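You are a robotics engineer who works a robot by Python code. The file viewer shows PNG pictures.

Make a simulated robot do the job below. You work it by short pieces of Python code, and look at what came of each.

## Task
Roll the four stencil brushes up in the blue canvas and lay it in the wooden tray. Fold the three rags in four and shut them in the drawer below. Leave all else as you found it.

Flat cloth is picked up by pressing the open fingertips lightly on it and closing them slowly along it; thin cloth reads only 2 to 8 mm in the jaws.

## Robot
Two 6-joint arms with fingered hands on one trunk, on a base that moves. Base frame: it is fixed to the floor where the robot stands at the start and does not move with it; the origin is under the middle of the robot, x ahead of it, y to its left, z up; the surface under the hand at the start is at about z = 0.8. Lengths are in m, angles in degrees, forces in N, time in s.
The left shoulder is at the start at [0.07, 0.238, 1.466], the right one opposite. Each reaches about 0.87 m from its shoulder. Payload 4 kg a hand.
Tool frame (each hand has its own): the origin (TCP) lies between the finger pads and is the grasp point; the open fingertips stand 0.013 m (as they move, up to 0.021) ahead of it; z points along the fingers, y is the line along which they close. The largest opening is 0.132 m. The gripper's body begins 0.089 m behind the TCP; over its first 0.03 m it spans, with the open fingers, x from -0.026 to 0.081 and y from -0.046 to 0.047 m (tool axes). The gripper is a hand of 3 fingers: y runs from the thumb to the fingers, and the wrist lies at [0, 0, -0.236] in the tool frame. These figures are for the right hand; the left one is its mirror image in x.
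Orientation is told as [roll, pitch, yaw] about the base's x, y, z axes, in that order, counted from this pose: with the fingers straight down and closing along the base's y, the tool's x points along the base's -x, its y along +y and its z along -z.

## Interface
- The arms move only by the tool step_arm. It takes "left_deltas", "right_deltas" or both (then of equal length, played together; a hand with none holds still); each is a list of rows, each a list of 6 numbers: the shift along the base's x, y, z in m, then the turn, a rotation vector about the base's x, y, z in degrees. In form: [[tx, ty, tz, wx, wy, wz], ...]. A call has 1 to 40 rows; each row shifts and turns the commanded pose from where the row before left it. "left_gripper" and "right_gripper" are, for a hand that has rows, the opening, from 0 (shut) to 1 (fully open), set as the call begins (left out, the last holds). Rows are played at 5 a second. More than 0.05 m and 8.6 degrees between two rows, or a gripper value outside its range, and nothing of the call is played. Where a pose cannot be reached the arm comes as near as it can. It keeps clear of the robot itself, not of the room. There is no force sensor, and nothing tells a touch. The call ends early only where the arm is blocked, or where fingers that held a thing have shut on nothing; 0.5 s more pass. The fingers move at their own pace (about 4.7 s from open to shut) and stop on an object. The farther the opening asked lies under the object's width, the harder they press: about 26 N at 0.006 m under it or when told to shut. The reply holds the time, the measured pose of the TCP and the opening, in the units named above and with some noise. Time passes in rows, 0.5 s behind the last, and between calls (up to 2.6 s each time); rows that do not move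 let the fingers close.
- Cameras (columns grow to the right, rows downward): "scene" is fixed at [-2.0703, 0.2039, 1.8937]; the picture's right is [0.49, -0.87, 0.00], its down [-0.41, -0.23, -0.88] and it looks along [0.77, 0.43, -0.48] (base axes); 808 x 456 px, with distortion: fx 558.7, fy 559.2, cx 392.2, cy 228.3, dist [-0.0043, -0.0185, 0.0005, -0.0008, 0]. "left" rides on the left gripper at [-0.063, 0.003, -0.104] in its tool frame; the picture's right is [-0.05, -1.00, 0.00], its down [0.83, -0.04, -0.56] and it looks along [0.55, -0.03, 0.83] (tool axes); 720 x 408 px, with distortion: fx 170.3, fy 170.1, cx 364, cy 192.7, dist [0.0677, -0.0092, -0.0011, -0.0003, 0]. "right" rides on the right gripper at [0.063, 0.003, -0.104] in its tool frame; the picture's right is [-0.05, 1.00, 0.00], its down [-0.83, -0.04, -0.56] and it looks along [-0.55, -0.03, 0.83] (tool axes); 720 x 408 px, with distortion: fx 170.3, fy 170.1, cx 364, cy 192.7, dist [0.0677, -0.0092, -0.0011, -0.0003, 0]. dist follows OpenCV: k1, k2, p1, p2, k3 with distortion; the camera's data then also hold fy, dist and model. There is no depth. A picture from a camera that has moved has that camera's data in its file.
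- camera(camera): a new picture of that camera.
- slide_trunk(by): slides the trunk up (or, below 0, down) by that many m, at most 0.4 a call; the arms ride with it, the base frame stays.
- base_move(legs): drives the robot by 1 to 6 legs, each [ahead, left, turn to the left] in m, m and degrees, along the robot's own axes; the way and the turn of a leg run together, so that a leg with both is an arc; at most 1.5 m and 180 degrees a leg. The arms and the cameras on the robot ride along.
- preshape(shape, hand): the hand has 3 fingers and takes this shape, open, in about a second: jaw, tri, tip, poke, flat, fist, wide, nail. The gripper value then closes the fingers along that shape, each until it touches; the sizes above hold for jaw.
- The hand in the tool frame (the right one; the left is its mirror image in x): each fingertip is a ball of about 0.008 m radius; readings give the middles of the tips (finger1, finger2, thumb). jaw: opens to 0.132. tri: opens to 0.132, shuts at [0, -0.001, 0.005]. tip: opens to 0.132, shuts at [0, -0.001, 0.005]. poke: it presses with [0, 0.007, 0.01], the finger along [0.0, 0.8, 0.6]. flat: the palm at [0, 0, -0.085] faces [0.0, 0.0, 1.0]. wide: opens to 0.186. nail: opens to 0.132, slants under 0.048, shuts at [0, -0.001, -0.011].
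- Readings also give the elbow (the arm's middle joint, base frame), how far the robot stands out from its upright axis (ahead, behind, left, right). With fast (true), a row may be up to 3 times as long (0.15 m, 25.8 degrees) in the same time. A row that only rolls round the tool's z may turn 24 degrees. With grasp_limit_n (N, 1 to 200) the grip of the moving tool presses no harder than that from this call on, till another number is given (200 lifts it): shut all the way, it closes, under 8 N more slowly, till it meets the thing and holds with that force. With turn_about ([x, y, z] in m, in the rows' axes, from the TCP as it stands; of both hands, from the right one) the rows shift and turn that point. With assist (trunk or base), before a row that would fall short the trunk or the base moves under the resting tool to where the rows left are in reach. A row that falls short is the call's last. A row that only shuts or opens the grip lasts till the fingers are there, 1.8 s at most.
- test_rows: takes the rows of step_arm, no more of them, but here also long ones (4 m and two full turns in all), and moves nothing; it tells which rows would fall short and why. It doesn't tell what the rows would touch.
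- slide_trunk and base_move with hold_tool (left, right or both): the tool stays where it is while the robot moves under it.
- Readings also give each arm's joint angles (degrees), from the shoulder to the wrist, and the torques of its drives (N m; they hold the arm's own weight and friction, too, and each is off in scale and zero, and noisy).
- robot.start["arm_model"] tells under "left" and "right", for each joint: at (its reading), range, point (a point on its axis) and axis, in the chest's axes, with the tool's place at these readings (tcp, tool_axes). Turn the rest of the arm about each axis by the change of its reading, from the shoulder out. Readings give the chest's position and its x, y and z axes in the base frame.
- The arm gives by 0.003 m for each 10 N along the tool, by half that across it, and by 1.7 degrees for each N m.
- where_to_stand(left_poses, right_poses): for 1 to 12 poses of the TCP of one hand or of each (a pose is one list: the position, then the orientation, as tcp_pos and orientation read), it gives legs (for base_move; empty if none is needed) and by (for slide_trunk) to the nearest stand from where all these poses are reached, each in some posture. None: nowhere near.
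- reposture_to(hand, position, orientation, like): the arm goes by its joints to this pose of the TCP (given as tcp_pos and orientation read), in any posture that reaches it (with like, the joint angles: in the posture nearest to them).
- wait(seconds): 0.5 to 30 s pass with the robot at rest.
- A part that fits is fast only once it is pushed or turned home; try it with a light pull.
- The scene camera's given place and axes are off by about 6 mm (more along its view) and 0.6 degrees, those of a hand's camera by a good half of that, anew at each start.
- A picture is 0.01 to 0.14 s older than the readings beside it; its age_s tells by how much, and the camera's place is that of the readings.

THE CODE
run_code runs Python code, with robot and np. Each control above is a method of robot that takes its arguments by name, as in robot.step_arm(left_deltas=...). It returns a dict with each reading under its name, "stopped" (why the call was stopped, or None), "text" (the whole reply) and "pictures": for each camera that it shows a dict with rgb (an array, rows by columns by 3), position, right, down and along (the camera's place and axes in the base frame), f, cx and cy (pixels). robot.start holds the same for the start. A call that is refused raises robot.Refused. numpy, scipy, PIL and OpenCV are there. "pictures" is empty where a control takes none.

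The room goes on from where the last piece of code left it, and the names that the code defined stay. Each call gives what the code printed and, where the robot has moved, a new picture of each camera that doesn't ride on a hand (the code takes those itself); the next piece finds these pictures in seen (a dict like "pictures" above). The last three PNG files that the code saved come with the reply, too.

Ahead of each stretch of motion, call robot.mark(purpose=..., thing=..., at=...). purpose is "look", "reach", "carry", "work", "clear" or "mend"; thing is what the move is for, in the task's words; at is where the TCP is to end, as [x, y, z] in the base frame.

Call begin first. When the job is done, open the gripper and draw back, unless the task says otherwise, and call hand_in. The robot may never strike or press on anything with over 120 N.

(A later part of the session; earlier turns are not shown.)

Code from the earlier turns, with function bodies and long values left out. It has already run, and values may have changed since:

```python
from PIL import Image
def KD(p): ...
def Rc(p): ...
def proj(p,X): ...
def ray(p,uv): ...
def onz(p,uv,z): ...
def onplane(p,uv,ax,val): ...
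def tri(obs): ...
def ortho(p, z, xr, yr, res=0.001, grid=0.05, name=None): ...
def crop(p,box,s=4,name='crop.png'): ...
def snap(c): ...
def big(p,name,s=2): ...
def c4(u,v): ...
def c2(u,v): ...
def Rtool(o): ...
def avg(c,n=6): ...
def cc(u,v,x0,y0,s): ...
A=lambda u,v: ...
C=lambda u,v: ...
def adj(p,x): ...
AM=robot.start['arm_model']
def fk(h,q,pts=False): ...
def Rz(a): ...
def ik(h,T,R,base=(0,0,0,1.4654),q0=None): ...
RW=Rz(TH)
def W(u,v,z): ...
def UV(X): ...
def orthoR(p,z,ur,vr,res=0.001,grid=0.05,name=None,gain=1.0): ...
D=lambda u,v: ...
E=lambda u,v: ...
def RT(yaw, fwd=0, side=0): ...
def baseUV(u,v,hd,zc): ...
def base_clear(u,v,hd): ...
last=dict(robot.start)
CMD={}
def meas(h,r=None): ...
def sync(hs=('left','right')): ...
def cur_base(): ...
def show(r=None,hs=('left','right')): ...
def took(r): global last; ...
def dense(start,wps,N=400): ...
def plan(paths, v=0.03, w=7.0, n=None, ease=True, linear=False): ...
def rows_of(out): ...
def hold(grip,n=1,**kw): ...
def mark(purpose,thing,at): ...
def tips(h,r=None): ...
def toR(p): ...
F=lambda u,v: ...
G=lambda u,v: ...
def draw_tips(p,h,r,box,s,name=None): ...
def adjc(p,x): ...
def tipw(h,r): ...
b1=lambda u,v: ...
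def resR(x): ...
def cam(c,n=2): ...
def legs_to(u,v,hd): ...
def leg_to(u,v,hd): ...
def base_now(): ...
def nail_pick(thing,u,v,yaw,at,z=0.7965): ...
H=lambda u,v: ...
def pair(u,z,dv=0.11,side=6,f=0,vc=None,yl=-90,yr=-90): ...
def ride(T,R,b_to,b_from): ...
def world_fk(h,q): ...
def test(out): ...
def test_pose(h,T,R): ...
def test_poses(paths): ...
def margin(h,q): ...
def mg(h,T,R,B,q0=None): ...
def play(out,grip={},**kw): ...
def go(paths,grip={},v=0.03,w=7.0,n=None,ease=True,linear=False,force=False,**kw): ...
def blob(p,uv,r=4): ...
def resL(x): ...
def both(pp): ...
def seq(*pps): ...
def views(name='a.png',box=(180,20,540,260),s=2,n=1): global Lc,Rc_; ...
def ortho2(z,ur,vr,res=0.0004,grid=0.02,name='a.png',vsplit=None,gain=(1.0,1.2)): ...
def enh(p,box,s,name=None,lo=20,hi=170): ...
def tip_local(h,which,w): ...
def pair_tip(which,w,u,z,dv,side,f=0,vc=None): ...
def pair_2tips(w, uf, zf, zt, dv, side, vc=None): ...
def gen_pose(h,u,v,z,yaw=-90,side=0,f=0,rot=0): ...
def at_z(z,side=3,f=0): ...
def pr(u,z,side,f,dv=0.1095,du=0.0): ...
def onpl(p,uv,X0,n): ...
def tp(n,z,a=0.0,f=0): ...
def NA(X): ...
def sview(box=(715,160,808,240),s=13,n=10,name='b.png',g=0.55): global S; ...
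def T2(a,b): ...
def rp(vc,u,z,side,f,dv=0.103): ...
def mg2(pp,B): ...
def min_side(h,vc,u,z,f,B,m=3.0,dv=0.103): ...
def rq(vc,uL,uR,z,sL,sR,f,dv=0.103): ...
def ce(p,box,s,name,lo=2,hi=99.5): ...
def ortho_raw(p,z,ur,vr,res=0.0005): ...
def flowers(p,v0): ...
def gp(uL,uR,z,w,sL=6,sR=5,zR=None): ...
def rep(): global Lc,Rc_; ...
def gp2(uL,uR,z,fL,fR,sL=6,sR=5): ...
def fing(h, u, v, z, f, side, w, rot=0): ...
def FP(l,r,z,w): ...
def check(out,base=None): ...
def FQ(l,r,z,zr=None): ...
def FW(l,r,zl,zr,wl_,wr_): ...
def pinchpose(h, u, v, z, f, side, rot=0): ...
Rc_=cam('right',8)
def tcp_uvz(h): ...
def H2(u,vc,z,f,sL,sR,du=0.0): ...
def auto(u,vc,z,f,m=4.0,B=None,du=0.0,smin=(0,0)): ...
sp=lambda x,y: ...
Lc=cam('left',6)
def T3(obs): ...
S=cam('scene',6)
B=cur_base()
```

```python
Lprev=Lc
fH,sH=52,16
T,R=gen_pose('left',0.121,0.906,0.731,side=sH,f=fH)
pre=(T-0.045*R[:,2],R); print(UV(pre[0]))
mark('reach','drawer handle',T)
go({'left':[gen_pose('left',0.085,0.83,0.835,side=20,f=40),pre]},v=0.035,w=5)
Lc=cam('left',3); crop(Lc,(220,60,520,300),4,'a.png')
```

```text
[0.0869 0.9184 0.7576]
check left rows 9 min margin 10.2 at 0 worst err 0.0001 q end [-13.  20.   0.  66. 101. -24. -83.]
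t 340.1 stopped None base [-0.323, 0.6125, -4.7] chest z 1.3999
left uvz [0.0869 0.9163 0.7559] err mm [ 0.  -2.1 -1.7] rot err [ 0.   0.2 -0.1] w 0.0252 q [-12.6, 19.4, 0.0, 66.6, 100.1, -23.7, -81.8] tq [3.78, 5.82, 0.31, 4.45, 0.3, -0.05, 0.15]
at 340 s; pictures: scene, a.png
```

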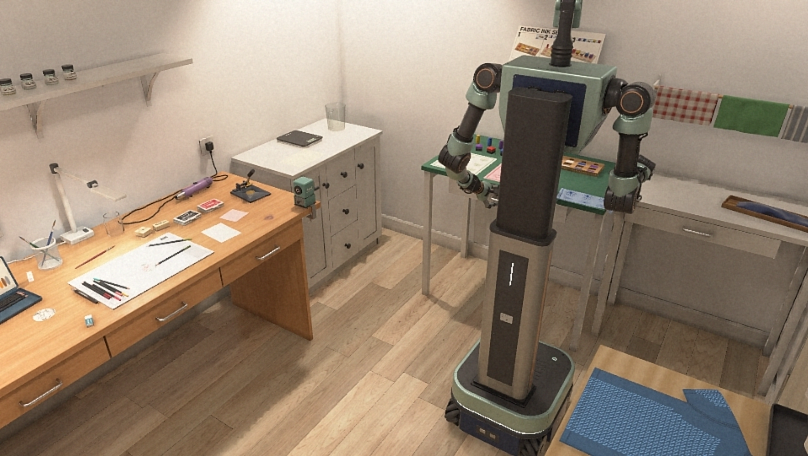

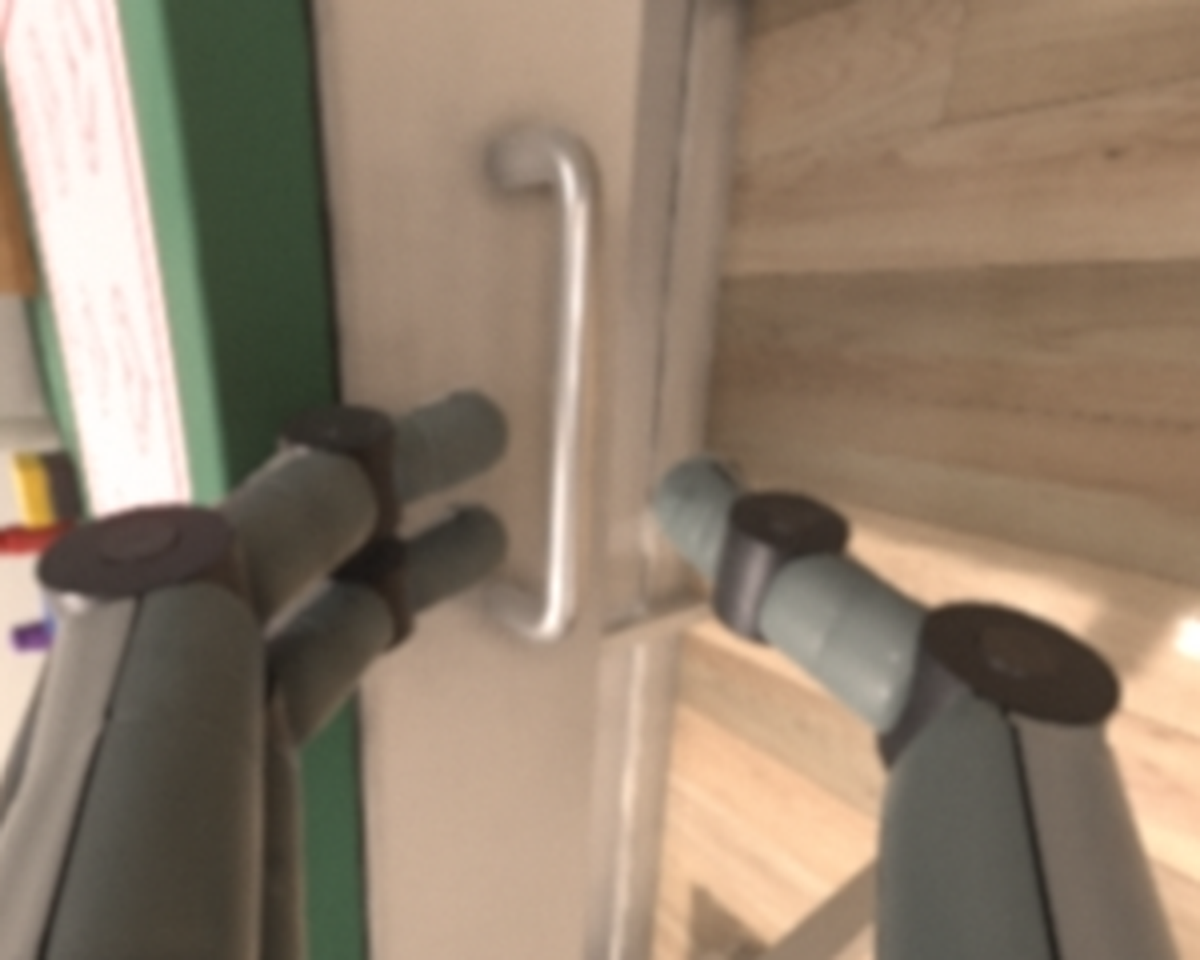

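```python
def plane_of(p,a,b):
    n=np.cross(ray(p,a),ray(p,b)); n/=np.linalg.norm(n); return RW.T@n, RW.T@p['position']
n1,c1=plane_of(Lprev,(402.25-.5,266.25-.5),(398.75-.5,316.25-.5)); n2,c2=plane_of(Lc,(364-.5,115-.5),(360-.5,210-.5))
for v in (0.87,0.906,0.94):
    X=np.linalg.solve(np.array([n1,n2,[0,1,0]]),[n1@c1,n2@c2,v]); print(X)
print(T2((Lprev,(360+212/8-.5,230+190/8-.5)),(Lc,(220+510/4-.5,60+610/4-.5))))
print(T2((Lprev,(360+183/8-.5,230+665/8-.5)),(Lc,(220+515/4-.5,60+165/4-.5))))
print(tips('left'))
```

```text
[0.1201 0.87   0.7337]
[0.1198 0.906  0.7339]
[0.1195 0.94   0.734 ]
(array([0.1556, 0.9203, 0.7082]), [array([-1.3, 28.5]), array([ 12.3, -41.1])])
(array([0.1084, 0.8763, 0.7848]), [array([ 16.3, -13.9]), array([-38.7,  21.5])])
[[0.1014 0.9034 0.7722]
 [0.1065 0.9261 0.7674]
 [0.0765 0.9153 0.7362]]
at 340 s; pictures: none, as the robot has not moved
```

```python
print(T2((Lprev,(360+212/8-.5,230+190/8-.5)),(Lc,(220+515/4-.5,60+165/4-.5))))
print(T2((Lprev,(360+183/8-.5,230+665/8-.5)),(Lc,(220+505/4-.5,60+608/4-.5))))
```

```text
(array([0.1495, 0.8516, 0.7292]), [array([-0.,  0.]), array([ 0.1, -0.1])])
(array([0.1489, 0.9639, 0.7298]), [array([-0.2,  0.5]), array([ 0.5, -0.6])])
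at 340 s; pictures: none, as the robot has not moved
```

```python
T,R=gen_pose('left',0.1198,0.908,0.7325,side=sH,f=fH)
go({'left':[(T,R)]},grip={'left':0.020},v=0.012)
print(tips('left'))
r=hold({'left':0.0},n=1,grasp_limit_n=30)
print(tips('left')); print(r['text'][:600])
Lc=cam('left',2); crop(Lc,(220,60,520,300),3,'a.png')
```

```text
check left rows 6 min margin 25.8 at 5 worst err 0.0000 q end [ -3.  16.   0.  52. 107. -26. -93.]
t 341.8 stopped None base [-0.323, 0.6125, -4.7] chest z 1.3999
left uvz [0.1195 0.9062 0.7312] err mm [-0.3 -1.8 -1.3] rot err [ 0.   0.3 -0.1] w 0.0207 q [-3.2, 16.0, 0.0, 53.0, 105.1, -25.4, -92.2] tq [5.42, 5.58, 0.36, 4.41, 0.33, -0.16, 0.14]
[[0.1312 0.8932 0.7442]
 [0.1376 0.916  0.7407]
 [0.1115 0.905  0.7143]]
t 343.3 stopped None base [-0.323, 0.6125, -4.7] chest z 1.3997
left uvz [0.1199 0.906  0.728 ] err mm [ 0.1 -2.  -4.5] rot err [-0.   0.5 -0.1] w 0.0031 q [-2.9, 15.9, 0.0, 52.3, 105.4, -25.5, -92.6] tq [7.8, 6.39, 0.33, 6.97, 0.95, -0.72, 0.03]
[[0.1245 0.8943 0.733 ]
 [0.124  0.9176 0.7256]
 [0.1173 0.9051 0.7202]]
t: 343.3
left_tcp_pos: [0.1875, 0.8945, 0.728]
left_orientation: [52.6, -9.9, -107.0]
left_grip_width: 0.0031
left_shape: jaw
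left_fingertips: [[-0.0112, 0.0068, 0.0037], [0.0124, 0.0007, 0.0013], [-0.0001, -0.0077, 0.003]]
left_joint angles: [-2.9, 15.9, 0.0, 52.3, 105.4, -25.5, -92.6]
left_joint torques: [7.8, 6.39, 0.33, 6.97, 0.95, -0.72, 0.03]
left_elbow: [-0.212, 0.931, 1.091]
right_tcp_pos: [0.157, 0.4095, 0.8846]
right_orientation: [32.0, 19.0, -82.9]
right_grip_width: 0.0258
right_shape: jaw
right_fingertips: [[0.0119, 0.0207, 0.0051], [-0.012, 0.0219, 0.0041], [0.0001, -0.0228, 0.003
at 343 s; pictures: scene, a.png
```

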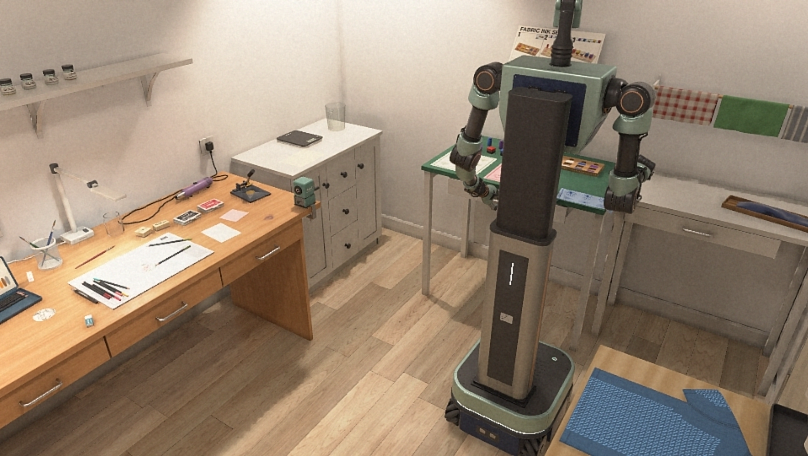

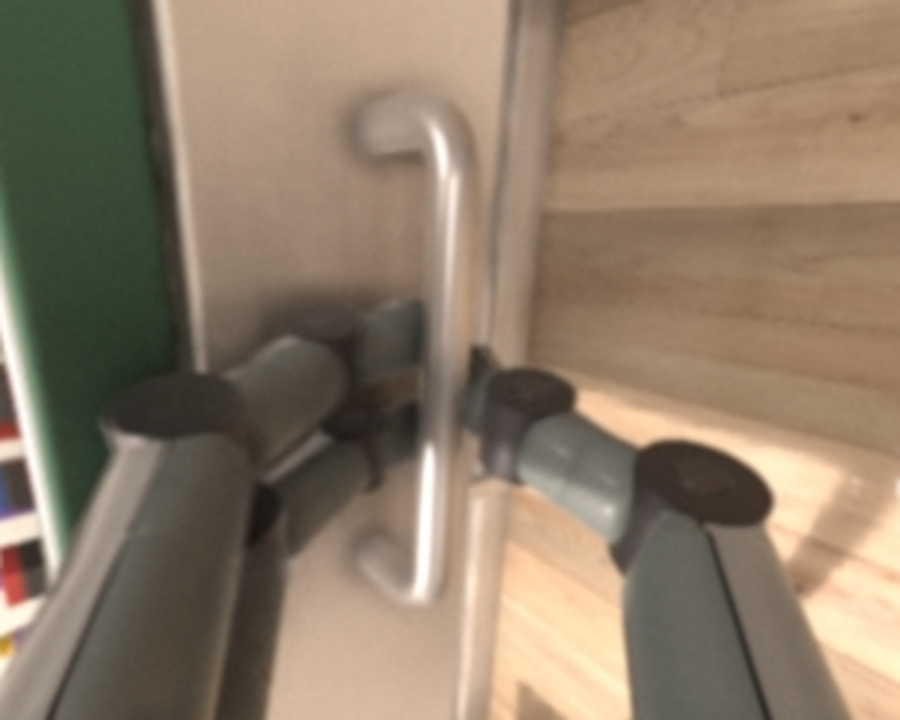

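```python
mark('work','drawer',W(-0.07,0.907,0.73))
go({'left':[gen_pose('left',0.10,0.907,0.7305,side=sH,f=fH),gen_pose('left',-0.07,0.907,0.7305,side=sH,f=fH)]},v=0.018,linear=True)
print(tips('left'))
views('a.png',(0,0,720,408),1,2)
sview((420,120,660,260),5,4,'b.png',g=0.8)
```

```text
check left rows 13 min margin 25.9 at 0 worst err 0.0001 q end [ -32.   19.    0.   71.  137.  -25. -119.]
t 346.4 stopped None base [-0.323, 0.6125, -4.7] chest z 1.3999
left uvz [-0.0674  0.9062  0.7265] err mm [ 2.6 -0.8 -4. ] rot err [-0.1  0.3  0.2] w 0.0 q [-31.4, 18.7, 0.0, 70.7, 135.4, -24.6, -118.5] tq [-2.38, 5.39, 0.32, 5.47, 0.62, -1.87, -0.02]
[[-0.0647  0.8934  0.7293]
 [-0.0636  0.9178  0.7224]
 [-0.0694  0.9061  0.7202]]
at 346 s; pictures: scene, a.png, b.png
```

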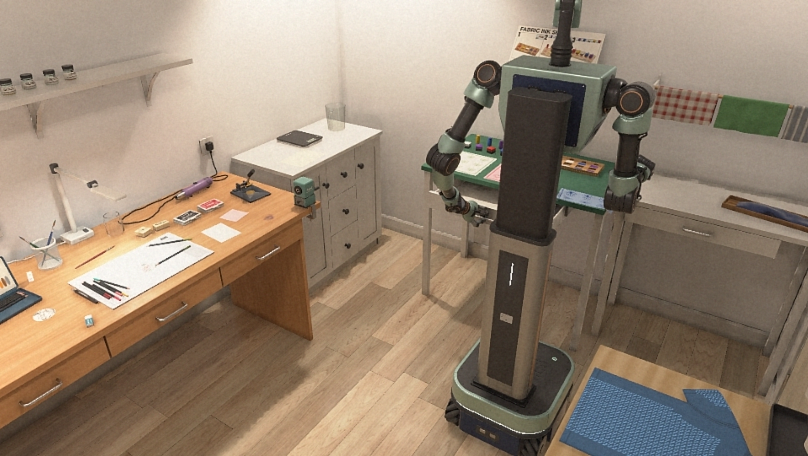

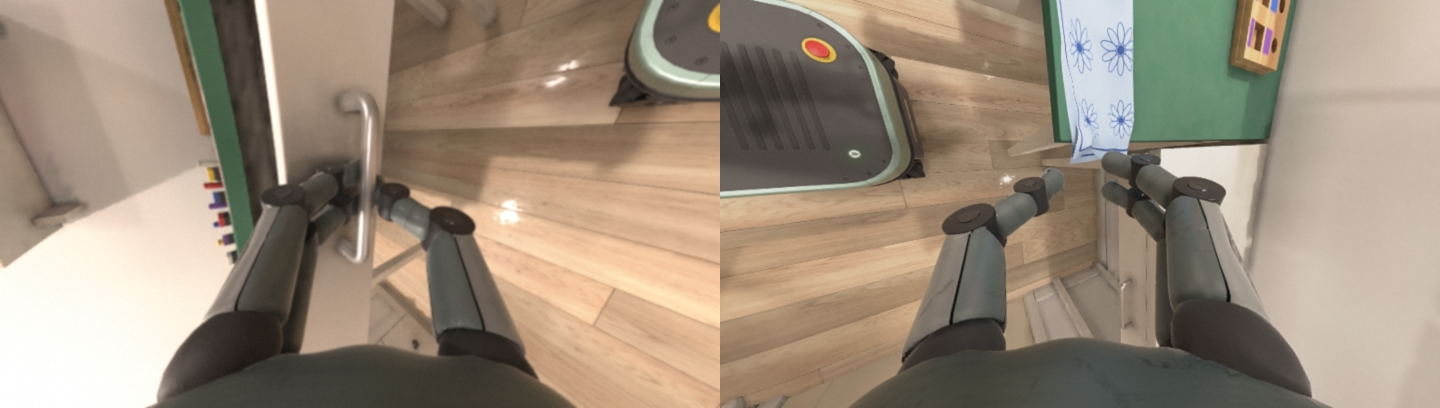

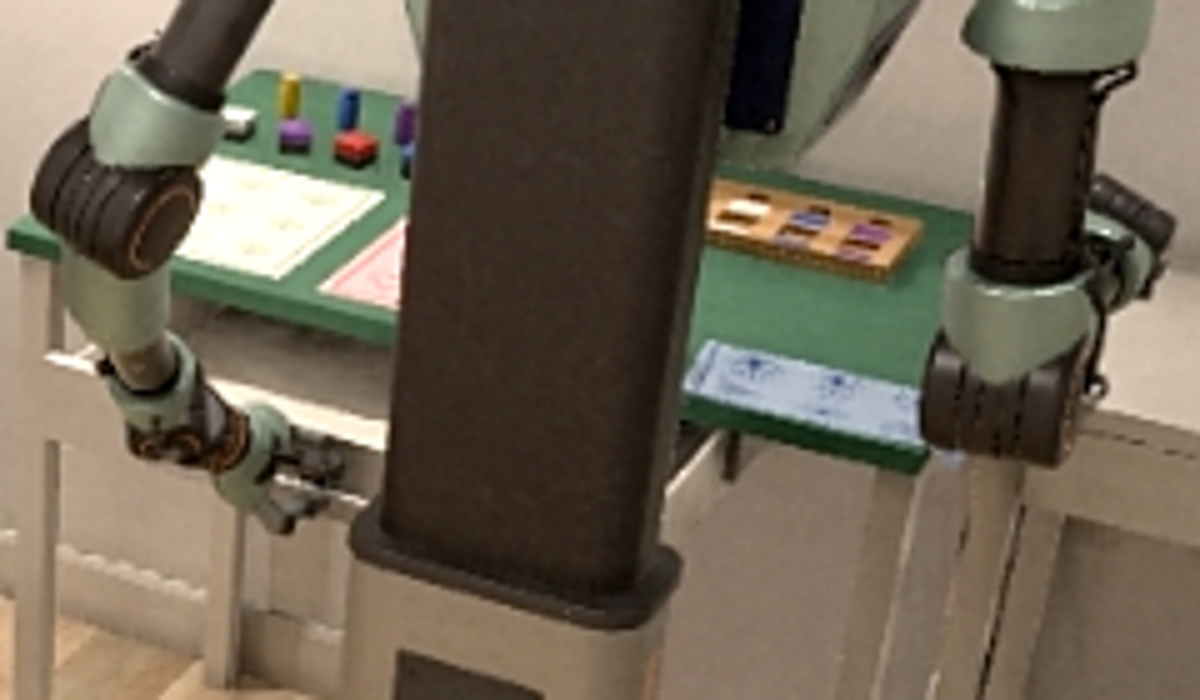

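```python
mark('work','drawer',W(-0.11,0.907,0.73))
for u in (-0.09,-0.11):
    r=go({'left':[gen_pose('left',u,0.907,0.7295,side=sH,f=fH)]},v=0.01,ease=False)
    e=UV(meas('left')[0]-CMD['left'][0])
    if r['stopped'] or e[0]>0.0055: print('stop');break
print(tips('left'))
Lc=cam('left',2); crop(Lc,(220,60,520,300),3,'a.png')
sview((420,120,660,260),5,4,'b.png',g=0.8)
```

```text
check left rows 3 min margin 23.3 at 2 worst err 0.0001 q end [ -34.   19.    0.   71.  141.  -26. -123.]
t 347.4 stopped None base [-0.323, 0.6125, -4.7] chest z 1.3999
left uvz [-0.0871  0.9062  0.7263] err mm [ 2.9 -0.8 -3.2] rot err [-0.1  0.3  0.2] w 0.0 q [-33.7, 18.8, 0.0, 71.1, 139.4, -25.5, -122.5] tq [-3.64, 4.33, 0.35, 5.45, 0.52, -1.89, -0.01]
check left rows 3 min margin 19.6 at 2 worst err 0.0001 q end [ -36.   19.    0.   71.  144.  -27. -127.]
t 348.3 stopped None base [-0.323, 0.6125, -4.7] chest z 1.3999
left uvz [-0.1071  0.9062  0.7263] err mm [ 2.9 -0.8 -3.2] rot err [-0.1  0.3  0.2] w 0.0 q [-36.0, 18.8, 0.0, 71.3, 143.2, -26.5, -126.4] tq [-3.64, 4.6, 0.34, 4.95, 0.52, -2.08, -0.01]
[[-0.1044  0.8934  0.7291]
 [-0.1034  0.9179  0.7222]
 [-0.1091  0.9061  0.72  ]]
at 348 s; pictures: scene, a.png, b.png
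```

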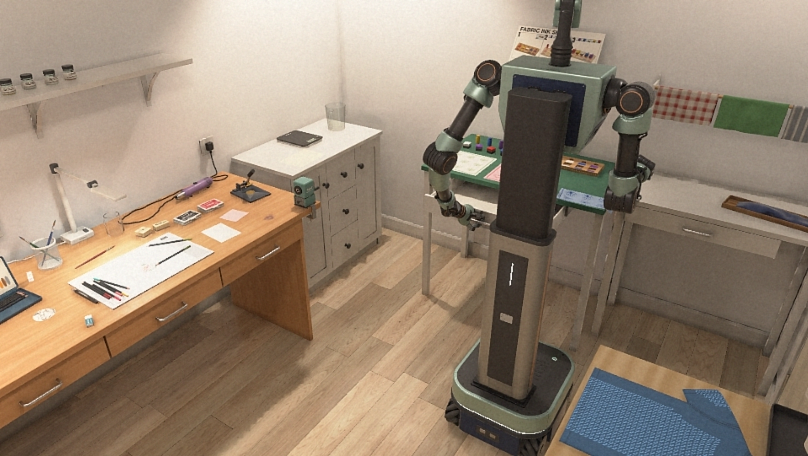

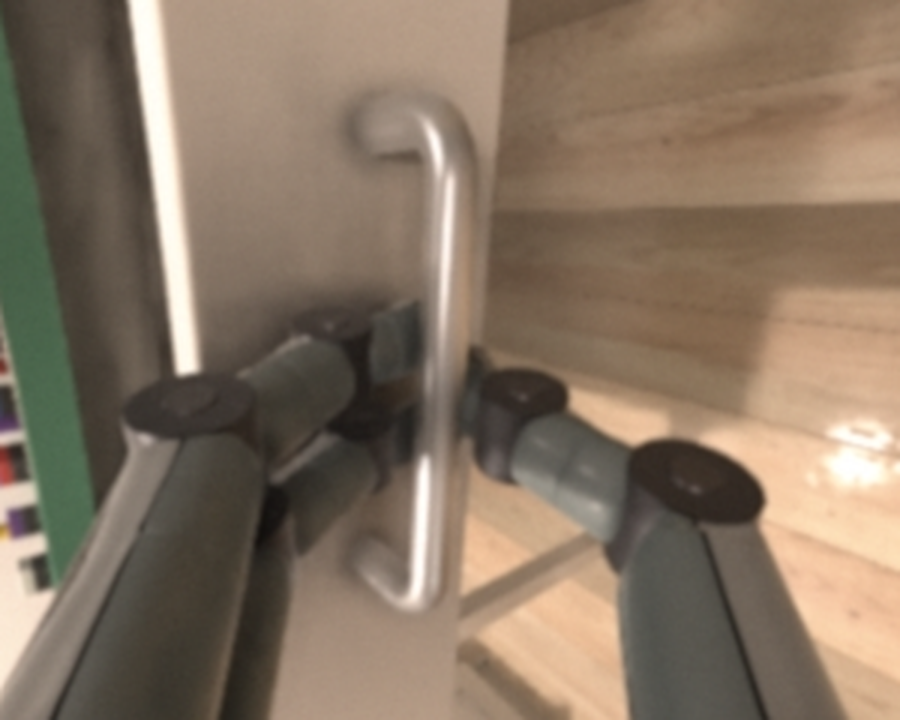

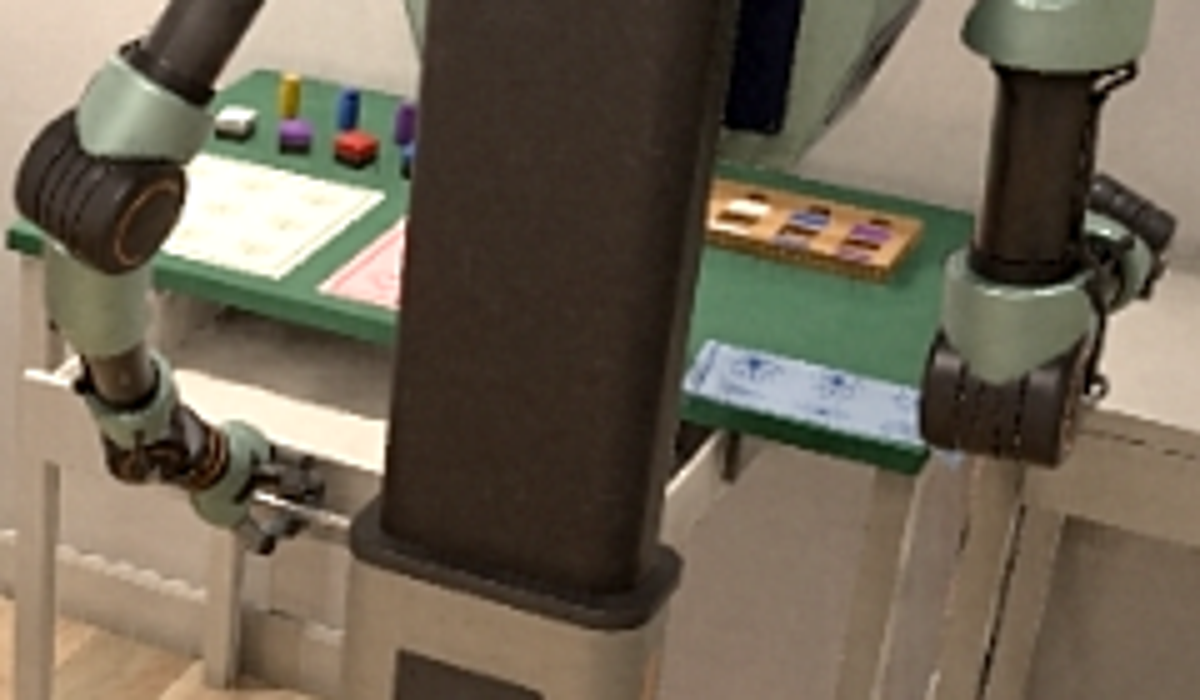

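```python
def SP(h,u,v,z,f,side=-20):
    return gen_pose(h,u,v,z,side=side,f=f,rot=90 if h=='right' else -90)
def path_margin(h,poses,B,q0):
    q=np.array(q0,float); ms=[]; qs=[]
    for T,R in poses:
        q,e=ik(h,T,R,B,q); ms.append(margin(h,q) if e<1e-3 else -99); qs.append(q.copy())
        if ms[-1]<0: break
    return ms,qs
import itertools,time
t0=time.time(); res=[]
def seqR(A,sd,sd2): return [SP('right',0.20,0.43,0.83,50,sd),SP('right',0.20,0.45,0.79,72,sd),SP('right',0.20,0.50,0.92,45,sd),SP('right',0.18,0.58,1.04,15,sd),SP('right',0.03,A-0.02,1.02,10,sd2),SP('right',0.03,A,0.93,10,sd2),SP('right',0.03,A+0.165,0.80,20,sd2),SP('right',0.03,A+0.018,0.73,35,sd2)]
for bu,bv,hd,zc in itertools.product((-0.36,-0.30,-0.24,-0.18,-0.12),(0.55,0.65,0.75,0.85),(0,15,30,45),(1.25,1.32,1.40)):
    B=baseUV(bu,bv,hd,zc)
    ms,qs=path_margin('right',seqR(0.69,-20,-20),B,[20,10,0,70,-60,-70,-60])
    m1=min(ms)
    if m1>0:
        ms2,_=path_margin('right',seqR(0.84,-20,-20),B,[20,10,0,70,-60,-70,-60])
        res.append((round(m1,1),round(min(ms2),1),bu,bv,hd,zc,round(base_clear(bu,bv,hd),2)))
print(time.time()-t0)
for r_ in sorted(res,reverse=True)[:40]: print(r_)
```

```text
5.382579803466797
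at 348 s; pictures: none, as the robot has not moved
```

```python
def best_ik(h,T,R,B,seeds=None):
    best=(-99,None)
    for s in seeds or ([20,10,0,70,-60,-70,-60],[20,10,0,70,60,-70,-60],[15,0,0,80,0,-85,0],[20,10,0,70,60,-70,60],[20,10,0,70,-60,-70,60]):
        q,e=ik(h,T,R,B,s)
        if e<1e-3 and margin(h,q)>best[0]: best=(round(margin(h,q),1),np.round(q))
    return best
for st in [(-0.15,0.55,0,1.32),(-0.25,0.55,0,1.25),(-0.25,0.7,0,1.25),(-0.2,0.75,20,1.3),(-0.2,0.45,30,1.3)]:
    B=baseUV(*st); print(st)
    for P in seqR(0.69,-20,-20): print('  ',np.round(UV(P[0]),2),best_ik('right',*P,B))
```

```text
(-0.15, 0.55, 0, 1.32)
   [0.2  0.43 0.83] (np.float64(25.0), array([-27.,  13.,   0., 112.,  62., -63., -91.]))
   [0.2  0.45 0.79] (np.float64(23.0), array([ -20.,   11.,    0.,   85.,   93.,  -65., -116.]))
   [0.2  0.5  0.92] (np.float64(-1.6), array([-27., -13.,   0., 132.,  33., -86., -86.]))
   [0.18 0.58 1.04] (-99, None)
   [0.03 0.67 1.02] (-99, None)
   [0.03 0.69 0.93] (-99, None)
   [0.03 0.86 0.8 ] (-99, None)
   [0.03 0.71 0.73] (-99, None)
(-0.25, 0.55, 0, 1.25)
   [0.2  0.43 0.83] (np.float64(24.5), array([ -9.,  13.,   0., 111.,  59., -75., -78.]))
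   [0.2  0.45 0.79] (np.float64(23.5), array([ -7.,  12.,   0.,  88.,  87., -68., -99.]))
   [0.2  0.5  0.92] (np.float64(0.8), array([ -3., -11.,   0., 125.,  32., -98., -73.]))
   [0.18 0.58 1.04] (-99, None)
   [0.03 0.67 1.02] (-99, None)
   [0.03 0.69 0.93] (-99, None)
   [0.03 0.86 0.8 ] (-99, None)
   [0.03 0.71 0.73] (-99, None)
(-0.25, 0.7, 0, 1.25)
   [0.2  0.43 0.83] (np.float64(44.0), array([-11.,  43.,   0., 100.,  92., -62., -88.]))
   [0.2  0.45 0.79] (np.float64(41.9), array([  -5.,   31.,    0.,   75.,  110.,  -73., -110.]))
   [0.2  0.5  0.92] (np.float64(22.9), array([ -7.,  41.,   0., 121.,  75., -71., -62.]))
   [0.18 0.58 1.04] (-99, None)
   [0.03 0.67 1.02] (-99, None)
   [0.03 0.69 0.93] (-99, None)
   [0.03 0.86 0.8 ] (-99, None)
   [0.03 0.71 0.73] (-99, None)
(-0.2, 0.75, 20, 1.3)
   [0.2  0.43 0.83] (-99, None)
   [0.2  0.45 0.79] (np.float64(8.7), array([ -37.,   47.,    0.,   66.,  155.,  -69., -144.]))
   [0.2  0.5  0.92] (-99, None)
   [0.18 0.58 1.04] (-99, None)
   [0.03 0.67 1.02] (-99, None)
   [0.03 0.69 0.93] (-99, None)
   [0.03 0.86 0.8 ] (-99, None)
   [0.03 0.71 0.73] (np.float64(3.8), array([-56.,  -8.,   0., 116.,  40., -37., -99.]))
(-0.2, 0.45, 30, 1.3)
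   [0.2  0.43 0.83] (np.float64(20.6), array([-45.,  29.,   0., 123.,  54., -28., -58.]))
   [0.2  0.45 0.79] (np.float64(28.7), array([-37.,  19.,   0.,  97., -59.,  36.,  55.]))
   [0.2  0.5  0.92] (np.float64(3.4), array([-35.,   7.,   0., 141.,  29., -62., -48.]))
   [0.18 0.58 1.04] (-99, None)
   [0.03 0.67 1.02] (-99, None)
   [0.03 0.69 0.93] (-99, None)
   [0.03 0.86 0.8 ] (-99, None)
   [0.03 0.71 0.73] (-99, None)
at 348 s; pictures: none, as the robot has not moved
```

```python
t0=time.time(); res=[]
def pinchR(sd): return [SP('right',0.20,0.43,0.83,55,sd),SP('right',0.20,0.45,0.79,72,sd),SP('right',0.20,0.50,0.92,68,sd),SP('right',0.18,0.57,1.04,65,sd)]
def drapeR(A,sd,u=0.03): return [SP('right',u,A-0.02,1.02,60,sd),SP('right',u,A,0.93,55,sd),SP('right',u,A+0.165,0.80,40,sd),SP('right',u,A+0.018,0.73,33,sd)]
for bu,bv,hd,zc in itertools.product((-0.37,-0.31,-0.25,-0.19),(0.59,0.70,0.80,0.90,1.0),(-15,0,15),(1.22,1.28,1.34,1.40)):
    B=baseUV(bu,bv,hd,zc)
    m1=min(path_margin('right',pinchR(-22),B,[0,20,0,100,70,-70,-80])[0])
    m2=min(path_margin('right',drapeR(0.69,-22),B,[0,20,0,100,70,-70,-80])[0])
    m3=min(path_margin('right',drapeR(0.84,-22),B,[0,20,0,100,70,-70,-80])[0])
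    res.append((round(float(m1)),round(float(m2)),round(float(m3)),bu,bv,hd,zc))
print(time.time()-t0)
print('both'); 
for r_ in sorted(res,key=lambda r:-min(r[0],r[1]))[:12]: print(r_)
print('pinch hd0')
for r_ in res:
    if r_[5]==0 and r_[0]>5: print(r_)
print('drape hd0')
for r_ in res:
    if r_[5]==0 and r_[1]>5: print(r_)
```

```text
12.339633464813232
both
(33, -1, -99, -0.37, 0.7, 0, 1.22)
(20, -5, -99, -0.19, 0.7, 0, 1.4)
(20, -6, -99, -0.31, 0.7, 0, 1.34)
(29, -7, -99, -0.37, 0.7, 0, 1.28)
(-99, -99, -99, -0.37, 0.59, -15, 1.22)
(-99, -99, -99, -0.37, 0.59, -15, 1.28)
(-99, -99, -99, -0.37, 0.59, -15, 1.34)
(-99, -99, -99, -0.37, 0.59, -15, 1.4)
(7, -99, -99, -0.37, 0.59, 0, 1.22)
(7, -99, -99, -0.37, 0.59, 0, 1.28)
(-99, -99, -99, -0.37, 0.59, 0, 1.34)
(-99, -99, -99, -0.37, 0.59, 0, 1.4)
pinch hd0
(7, -99, -99, -0.37, 0.59, 0, 1.22)
(7, -99, -99, -0.37, 0.59, 0, 1.28)
(33, -1, -99, -0.37, 0.7, 0, 1.22)
(29, -7, -99, -0.37, 0.7, 0, 1.28)
(22, -99, -99, -0.37, 0.8, 0, 1.22)
(6, -99, -99, -0.31, 0.59, 0, 1.28)
(6, -99, -99, -0.31, 0.59, 0, 1.34)
(20, -99, -99, -0.31, 0.7, 0, 1.22)
(25, -99, -99, -0.31, 0.7, 0, 1.28)
(20, -6, -99, -0.31, 0.7, 0, 1.34)
(29, -99, -99, -0.31, 0.8, 0, 1.22)
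(20, -99, -99, -0.31, 0.8, 0, 1.28)
(6, -99, -99, -0.25, 0.59, 0, 1.4)
(9, -99, -99, -0.25, 0.7, 0, 1.22)
(14, -99, -99, -0.25, 0.7, 0, 1.28)
(20, -99, -99, -0.25, 0.7, 0, 1.34)
(11, -99, -99, -0.19, 0.7, 0, 1.34)
(20, -5, -99, -0.19, 0.7, 0, 1.4)
drape hd0
(-99, 19, -4, -0.37, 1.0, 0, 1.4)
at 348 s; pictures: none, as the robot has not moved
```

```python
for st in [(-0.37,0.90,0,1.40),(-0.45,0.90,0,1.40),(-0.45,0.80,0,1.32),(-0.37,0.90,0,1.48)]:
  B=baseUV(*st); print(st)
  for sd in (-22,-32):
    for P in drapeR(0.69,sd): print('  ',sd,np.round(UV(P[0]),2),*best_ik('right',*P,B))
```

```text
(-0.37, 0.9, 0, 1.4)
   -22 [0.03 0.67 1.02] 32.0 [-26.  52.   0. 112. 109. -47. -91.]
   -22 [0.03 0.69 0.93] 42.0 [-20.  32.   0. 102.  89. -57. -95.]
   -22 [0.03 0.86 0.8 ] 3.4 [ -15.   -8.    0.   88.   38.  -56. -103.]
   -22 [0.03 0.71 0.73] 21.3 [ -10.   10.    0.   73.   55.  -48. -113.]
   -32 [0.03 0.67 1.02] 27.1 [-34.  54.   0. 117. -68.  31.  84.]
   -32 [0.03 0.69 0.93] 38.3 [-27.  31.   0. 106.  90. -44. -99.]
   -32 [0.03 0.86 0.8 ] 1.3 [ -20.  -10.    0.   89.   42.  -43. -109.]
   -32 [0.03 0.71 0.73] 20.0 [ -15.    8.    0.   73.   64.  -37. -122.]
(-0.45, 0.9, 0, 1.4)
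   -22 [0.03 0.67 1.02] 44.7 [ -6.  38.   0.  99.  95. -64. -85.]
   -22 [0.03 0.69 0.93] 37.1 [ -4.  25.   0.  89.  82. -65. -95.]
   -22 [0.03 0.86 0.8 ] 4.8 [  -1.   -7.    0.   75.   38.  -55. -101.]
   -22 [0.03 0.71 0.73] 19.9 [   5.    8.    0.   57.   54.  -49. -115.]
   -32 [0.03 0.67 1.02] 38.3 [-14.  39.   0. 106.  95. -49. -85.]
   -32 [0.03 0.69 0.93] 36.6 [-11.  25.   0.  95.  83. -53. -96.]
   -32 [0.03 0.86 0.8 ] 2.9 [  -7.   -9.    0.   78.   41.  -43. -105.]
   -32 [0.03 0.71 0.73] 18.9 [  -1.    7.    0.   60.   62.  -38. -122.]
(-0.45, 0.8, 0, 1.32)
   -22 [0.03 0.67 1.02] 26.6 [ -1.  24.   0. 117.  74. -73. -62.]
   -22 [0.03 0.69 0.93] 23.8 [ -4.  12.   0. 109.  62. -74. -75.]
   -22 [0.03 0.86 0.8 ] -99 None
   -22 [0.03 0.71 0.73] 7.8 [ -3.  -4.   0.  82.  32. -59. -96.]
   -32 [0.03 0.67 1.02] 20.4 [ -8.  23.   0. 124.  66. -62. -60.]
   -32 [0.03 0.69 0.93] 21.2 [-11.  10.   0. 114.  57. -63. -76.]
   -32 [0.03 0.86 0.8 ] -99 None
   -32 [0.03 0.71 0.73] 6.2 [ -8.  -6.   0.  85.  33. -47. -99.]
(-0.37, 0.9, 0, 1.48)
   -22 [0.03 0.67 1.02] 45.7 [ -20.   36.    0.   98.  101.  -57. -101.]
   -22 [0.03 0.69 0.93] 35.2 [ -15.   23.    0.   84.   88.  -60. -110.]
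   -22 [0.03 0.86 0.8 ] 5.5 [  -7.   -6.    0.   65.   49.  -44. -116.]
   -22 [0.03 0.71 0.73] 18.9 [   4.    7.    0.   39.   71.  -39. -139.]
   -32 [0.03 0.67 1.02] 39.0 [ -27.   36.    0.  102.  104.  -44. -106.]
   -32 [0.03 0.69 0.93] 33.8 [ -21.   22.    0.   88.   93.  -48. -116.]
   -32 [0.03 0.86 0.8 ] 4.1 [ -11.   -8.    0.   65.   60.  -33. -128.]
   -32 [0.03 0.71 0.73] 17.9 [ -0.   6.   0.  39. -90.  32.  23.]
at 348 s; pictures: none, as the robot has not moved
```

```python
Rprev=Rc_
mark('clear','drawer handle',W(0.0,0.84,1.0))
T,R=CMD['left']
hold({'left':0.026},n=1,grasp_limit_n=20)
print(tips('left'))
back=(T-0.04*R[:,2]+[0,0,0.003],R)
pR=CMD['right']
Lp=[back,gen_pose('left',-0.14,0.90,0.82,side=18,f=45),gen_pose('left',-0.07,0.87,0.92,side=22,f=38),gen_pose('left',0.0,0.84,1.0,side=24,f=35)]
Rp=[gen_pose('right',0.13,0.415,0.895,side=19,f=32,rot=6),gen_pose('right',0.15,0.405,0.92,side=8,f=40,rot=30),gen_pose('right',0.175,0.395,0.94,side=-8,f=52,rot=62),SP('right',0.195,0.385,0.95,65,-24)]
out=plan({'left':Lp,'right':Rp},0.035,7,None,True,False); check(out); print(test(out))
```

```text
t 349.8 stopped None base [-0.3231, 0.6125, -4.6] chest z 1.3999
left uvz [-0.1113  0.9053  0.7284] err mm [-1.3 -1.7 -1.1] rot err [-0.   0.4 -0. ] w 0.0258 q [-36.6, 19.0, 0.0, 71.9, 143.1, -26.5, -126.3] tq [-2.25, 5.5, 0.31, 4.32, 0.53, -0.71, 0.04]
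[[-0.0965  0.8918  0.7443]
 [-0.0946  0.9154  0.7384]
 [-0.1216  0.9035  0.7087]]
check left rows 14 min margin 7.5 at 7 worst err 0.0001 q end [-43.  67.   0. 134.  39. -32.  38.]
check right rows 14 min margin 15.0 at 0 worst err 0.0001 q end [  12.   20.    0.   69.   88.  -70. -101.]
every row is in reach
left fingertips at the last pose, as now bent (base frame): [[0.079, 0.822, 1.011], [0.083, 0.844, 1.002], [0.047, 0.836, 0.983]]
right fingertips at the last pose, as now bent (base frame): [[0.216, 0.387, 0.965], [0.237, 0.377, 0.969], [0.225, 0.363, 0.929]]
at 350 s; pictures: scene
```

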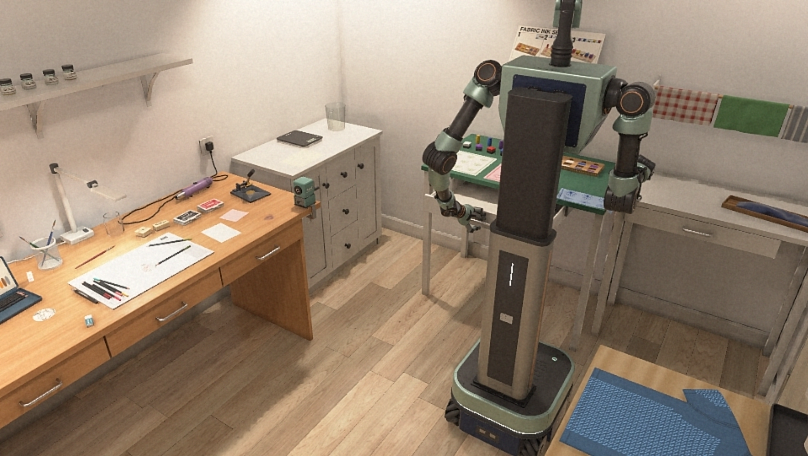

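```python
Lp=[back,gen_pose('left',-0.125,0.895,0.82,side=16,f=47),gen_pose('left',-0.02,0.85,0.91,side=16,f=44),gen_pose('left',0.10,0.80,0.985,side=16,f=42)]
go({'left':Lp,'right':Rp},grip={'right':0.05},v=0.035,w=7)
views('a.png',(0,0,720,408),1,2)
```

```text
check left rows 15 min margin 11.5 at 5 worst err 0.0001 q end [-18.  15.   0. 124.  26. -63.   2.]
check right rows 15 min margin 15.0 at 0 worst err 0.0001 q end [  12.   20.    0.   69.   88.  -70. -101.]
t 354.3 stopped None base [-0.323, 0.6125, -4.7] chest z 1.3999
left uvz [0.1005 0.7992 0.9832] err mm [ 0.5 -0.8 -1.8] rot err [0.  0.1 0. ] w 0.026 q [-17.9, 14.2, 0.0, 124.7, 25.4, -62.8, 1.2] tq [2.88, 3.49, 0.33, 5.73, 0.32, 0.59, 0.15]
right uvz [0.1953 0.3849 0.9499] err mm [ 0.3 -0.1 -0.1] rot err [ 0.3 -0.   0.1] w 0.0496 q [11.8, 20.2, 0.0, 69.2, 88.8, -69.8, -101.0] tq [10.69, 5.28, -0.18, 6.32, 0.81, -0.03, 0.04]
at 354 s; pictures: scene, a.png
```

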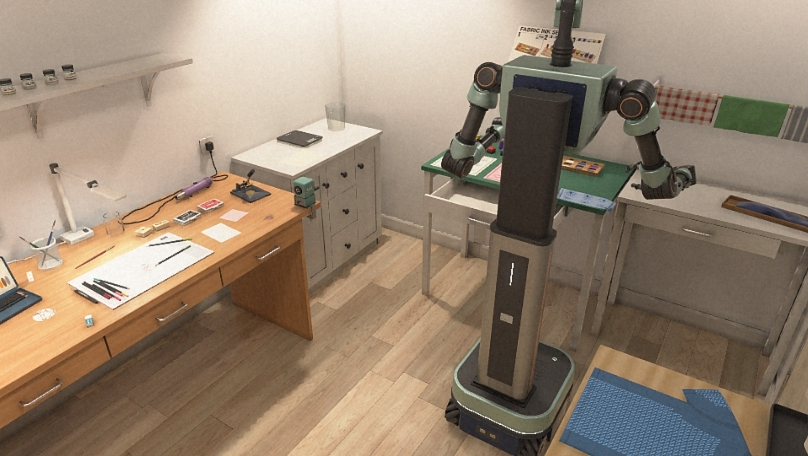

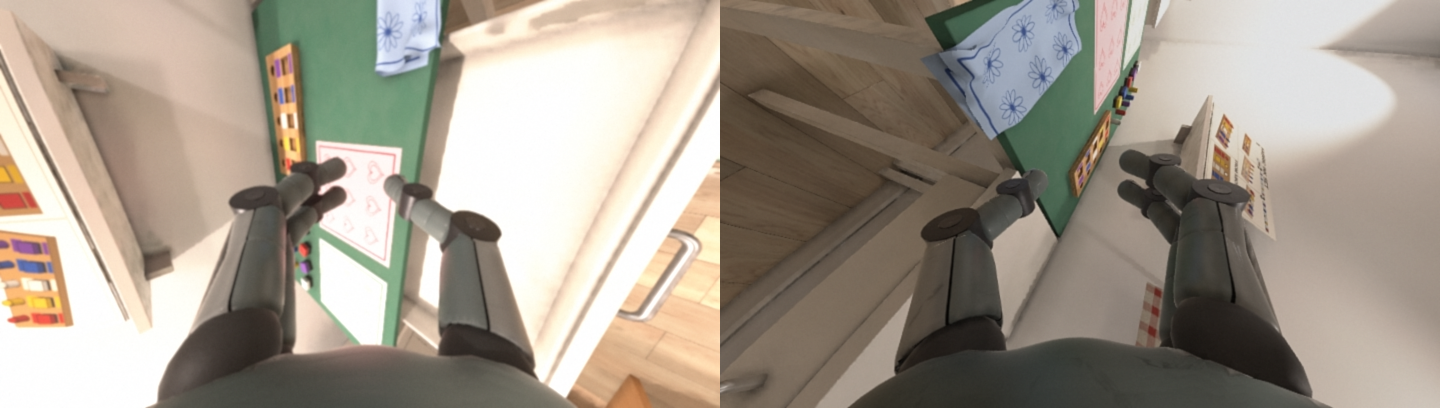

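```python
R1=Rc_; L1=Lc
mark('reach','blue rag',W(0.195,0.44,0.80))
took(robot.slide_trunk(by=-0.12)); sync(); show()
views('a.png',(0,0,720,408),1,3)
ce(Rc_,(230,40,450,260),5,'b.png')
ce(R1,(190,0,380,160),6,'c.png')
```

```text
t 356.3 stopped None base [-0.323, 0.6125, -4.7] chest z 1.2801
left uvz [0.1001 0.7989 0.8638] err mm [0. 0. 0.] rot err [0. 0. 0.] w 0.026 q [-17.9, 14.1, 0.0, 124.7, 25.4, -62.8, 1.2] tq [2.93, 2.59, 0.32, 5.65, 0.23, 0.59, 0.06]
right uvz [0.1951 0.3844 0.8307] err mm [0. 0. 0.] rot err [0. 0. 0.] w 0.0496 q [11.8, 20.2, 0.0, 69.2, 88.8, -69.8, -100.9] tq [10.82, 5.16, -0.22, 6.08, 0.86, 0.04, 0.0]
at 356 s; pictures: scene, a.png, b.png, c.png
```

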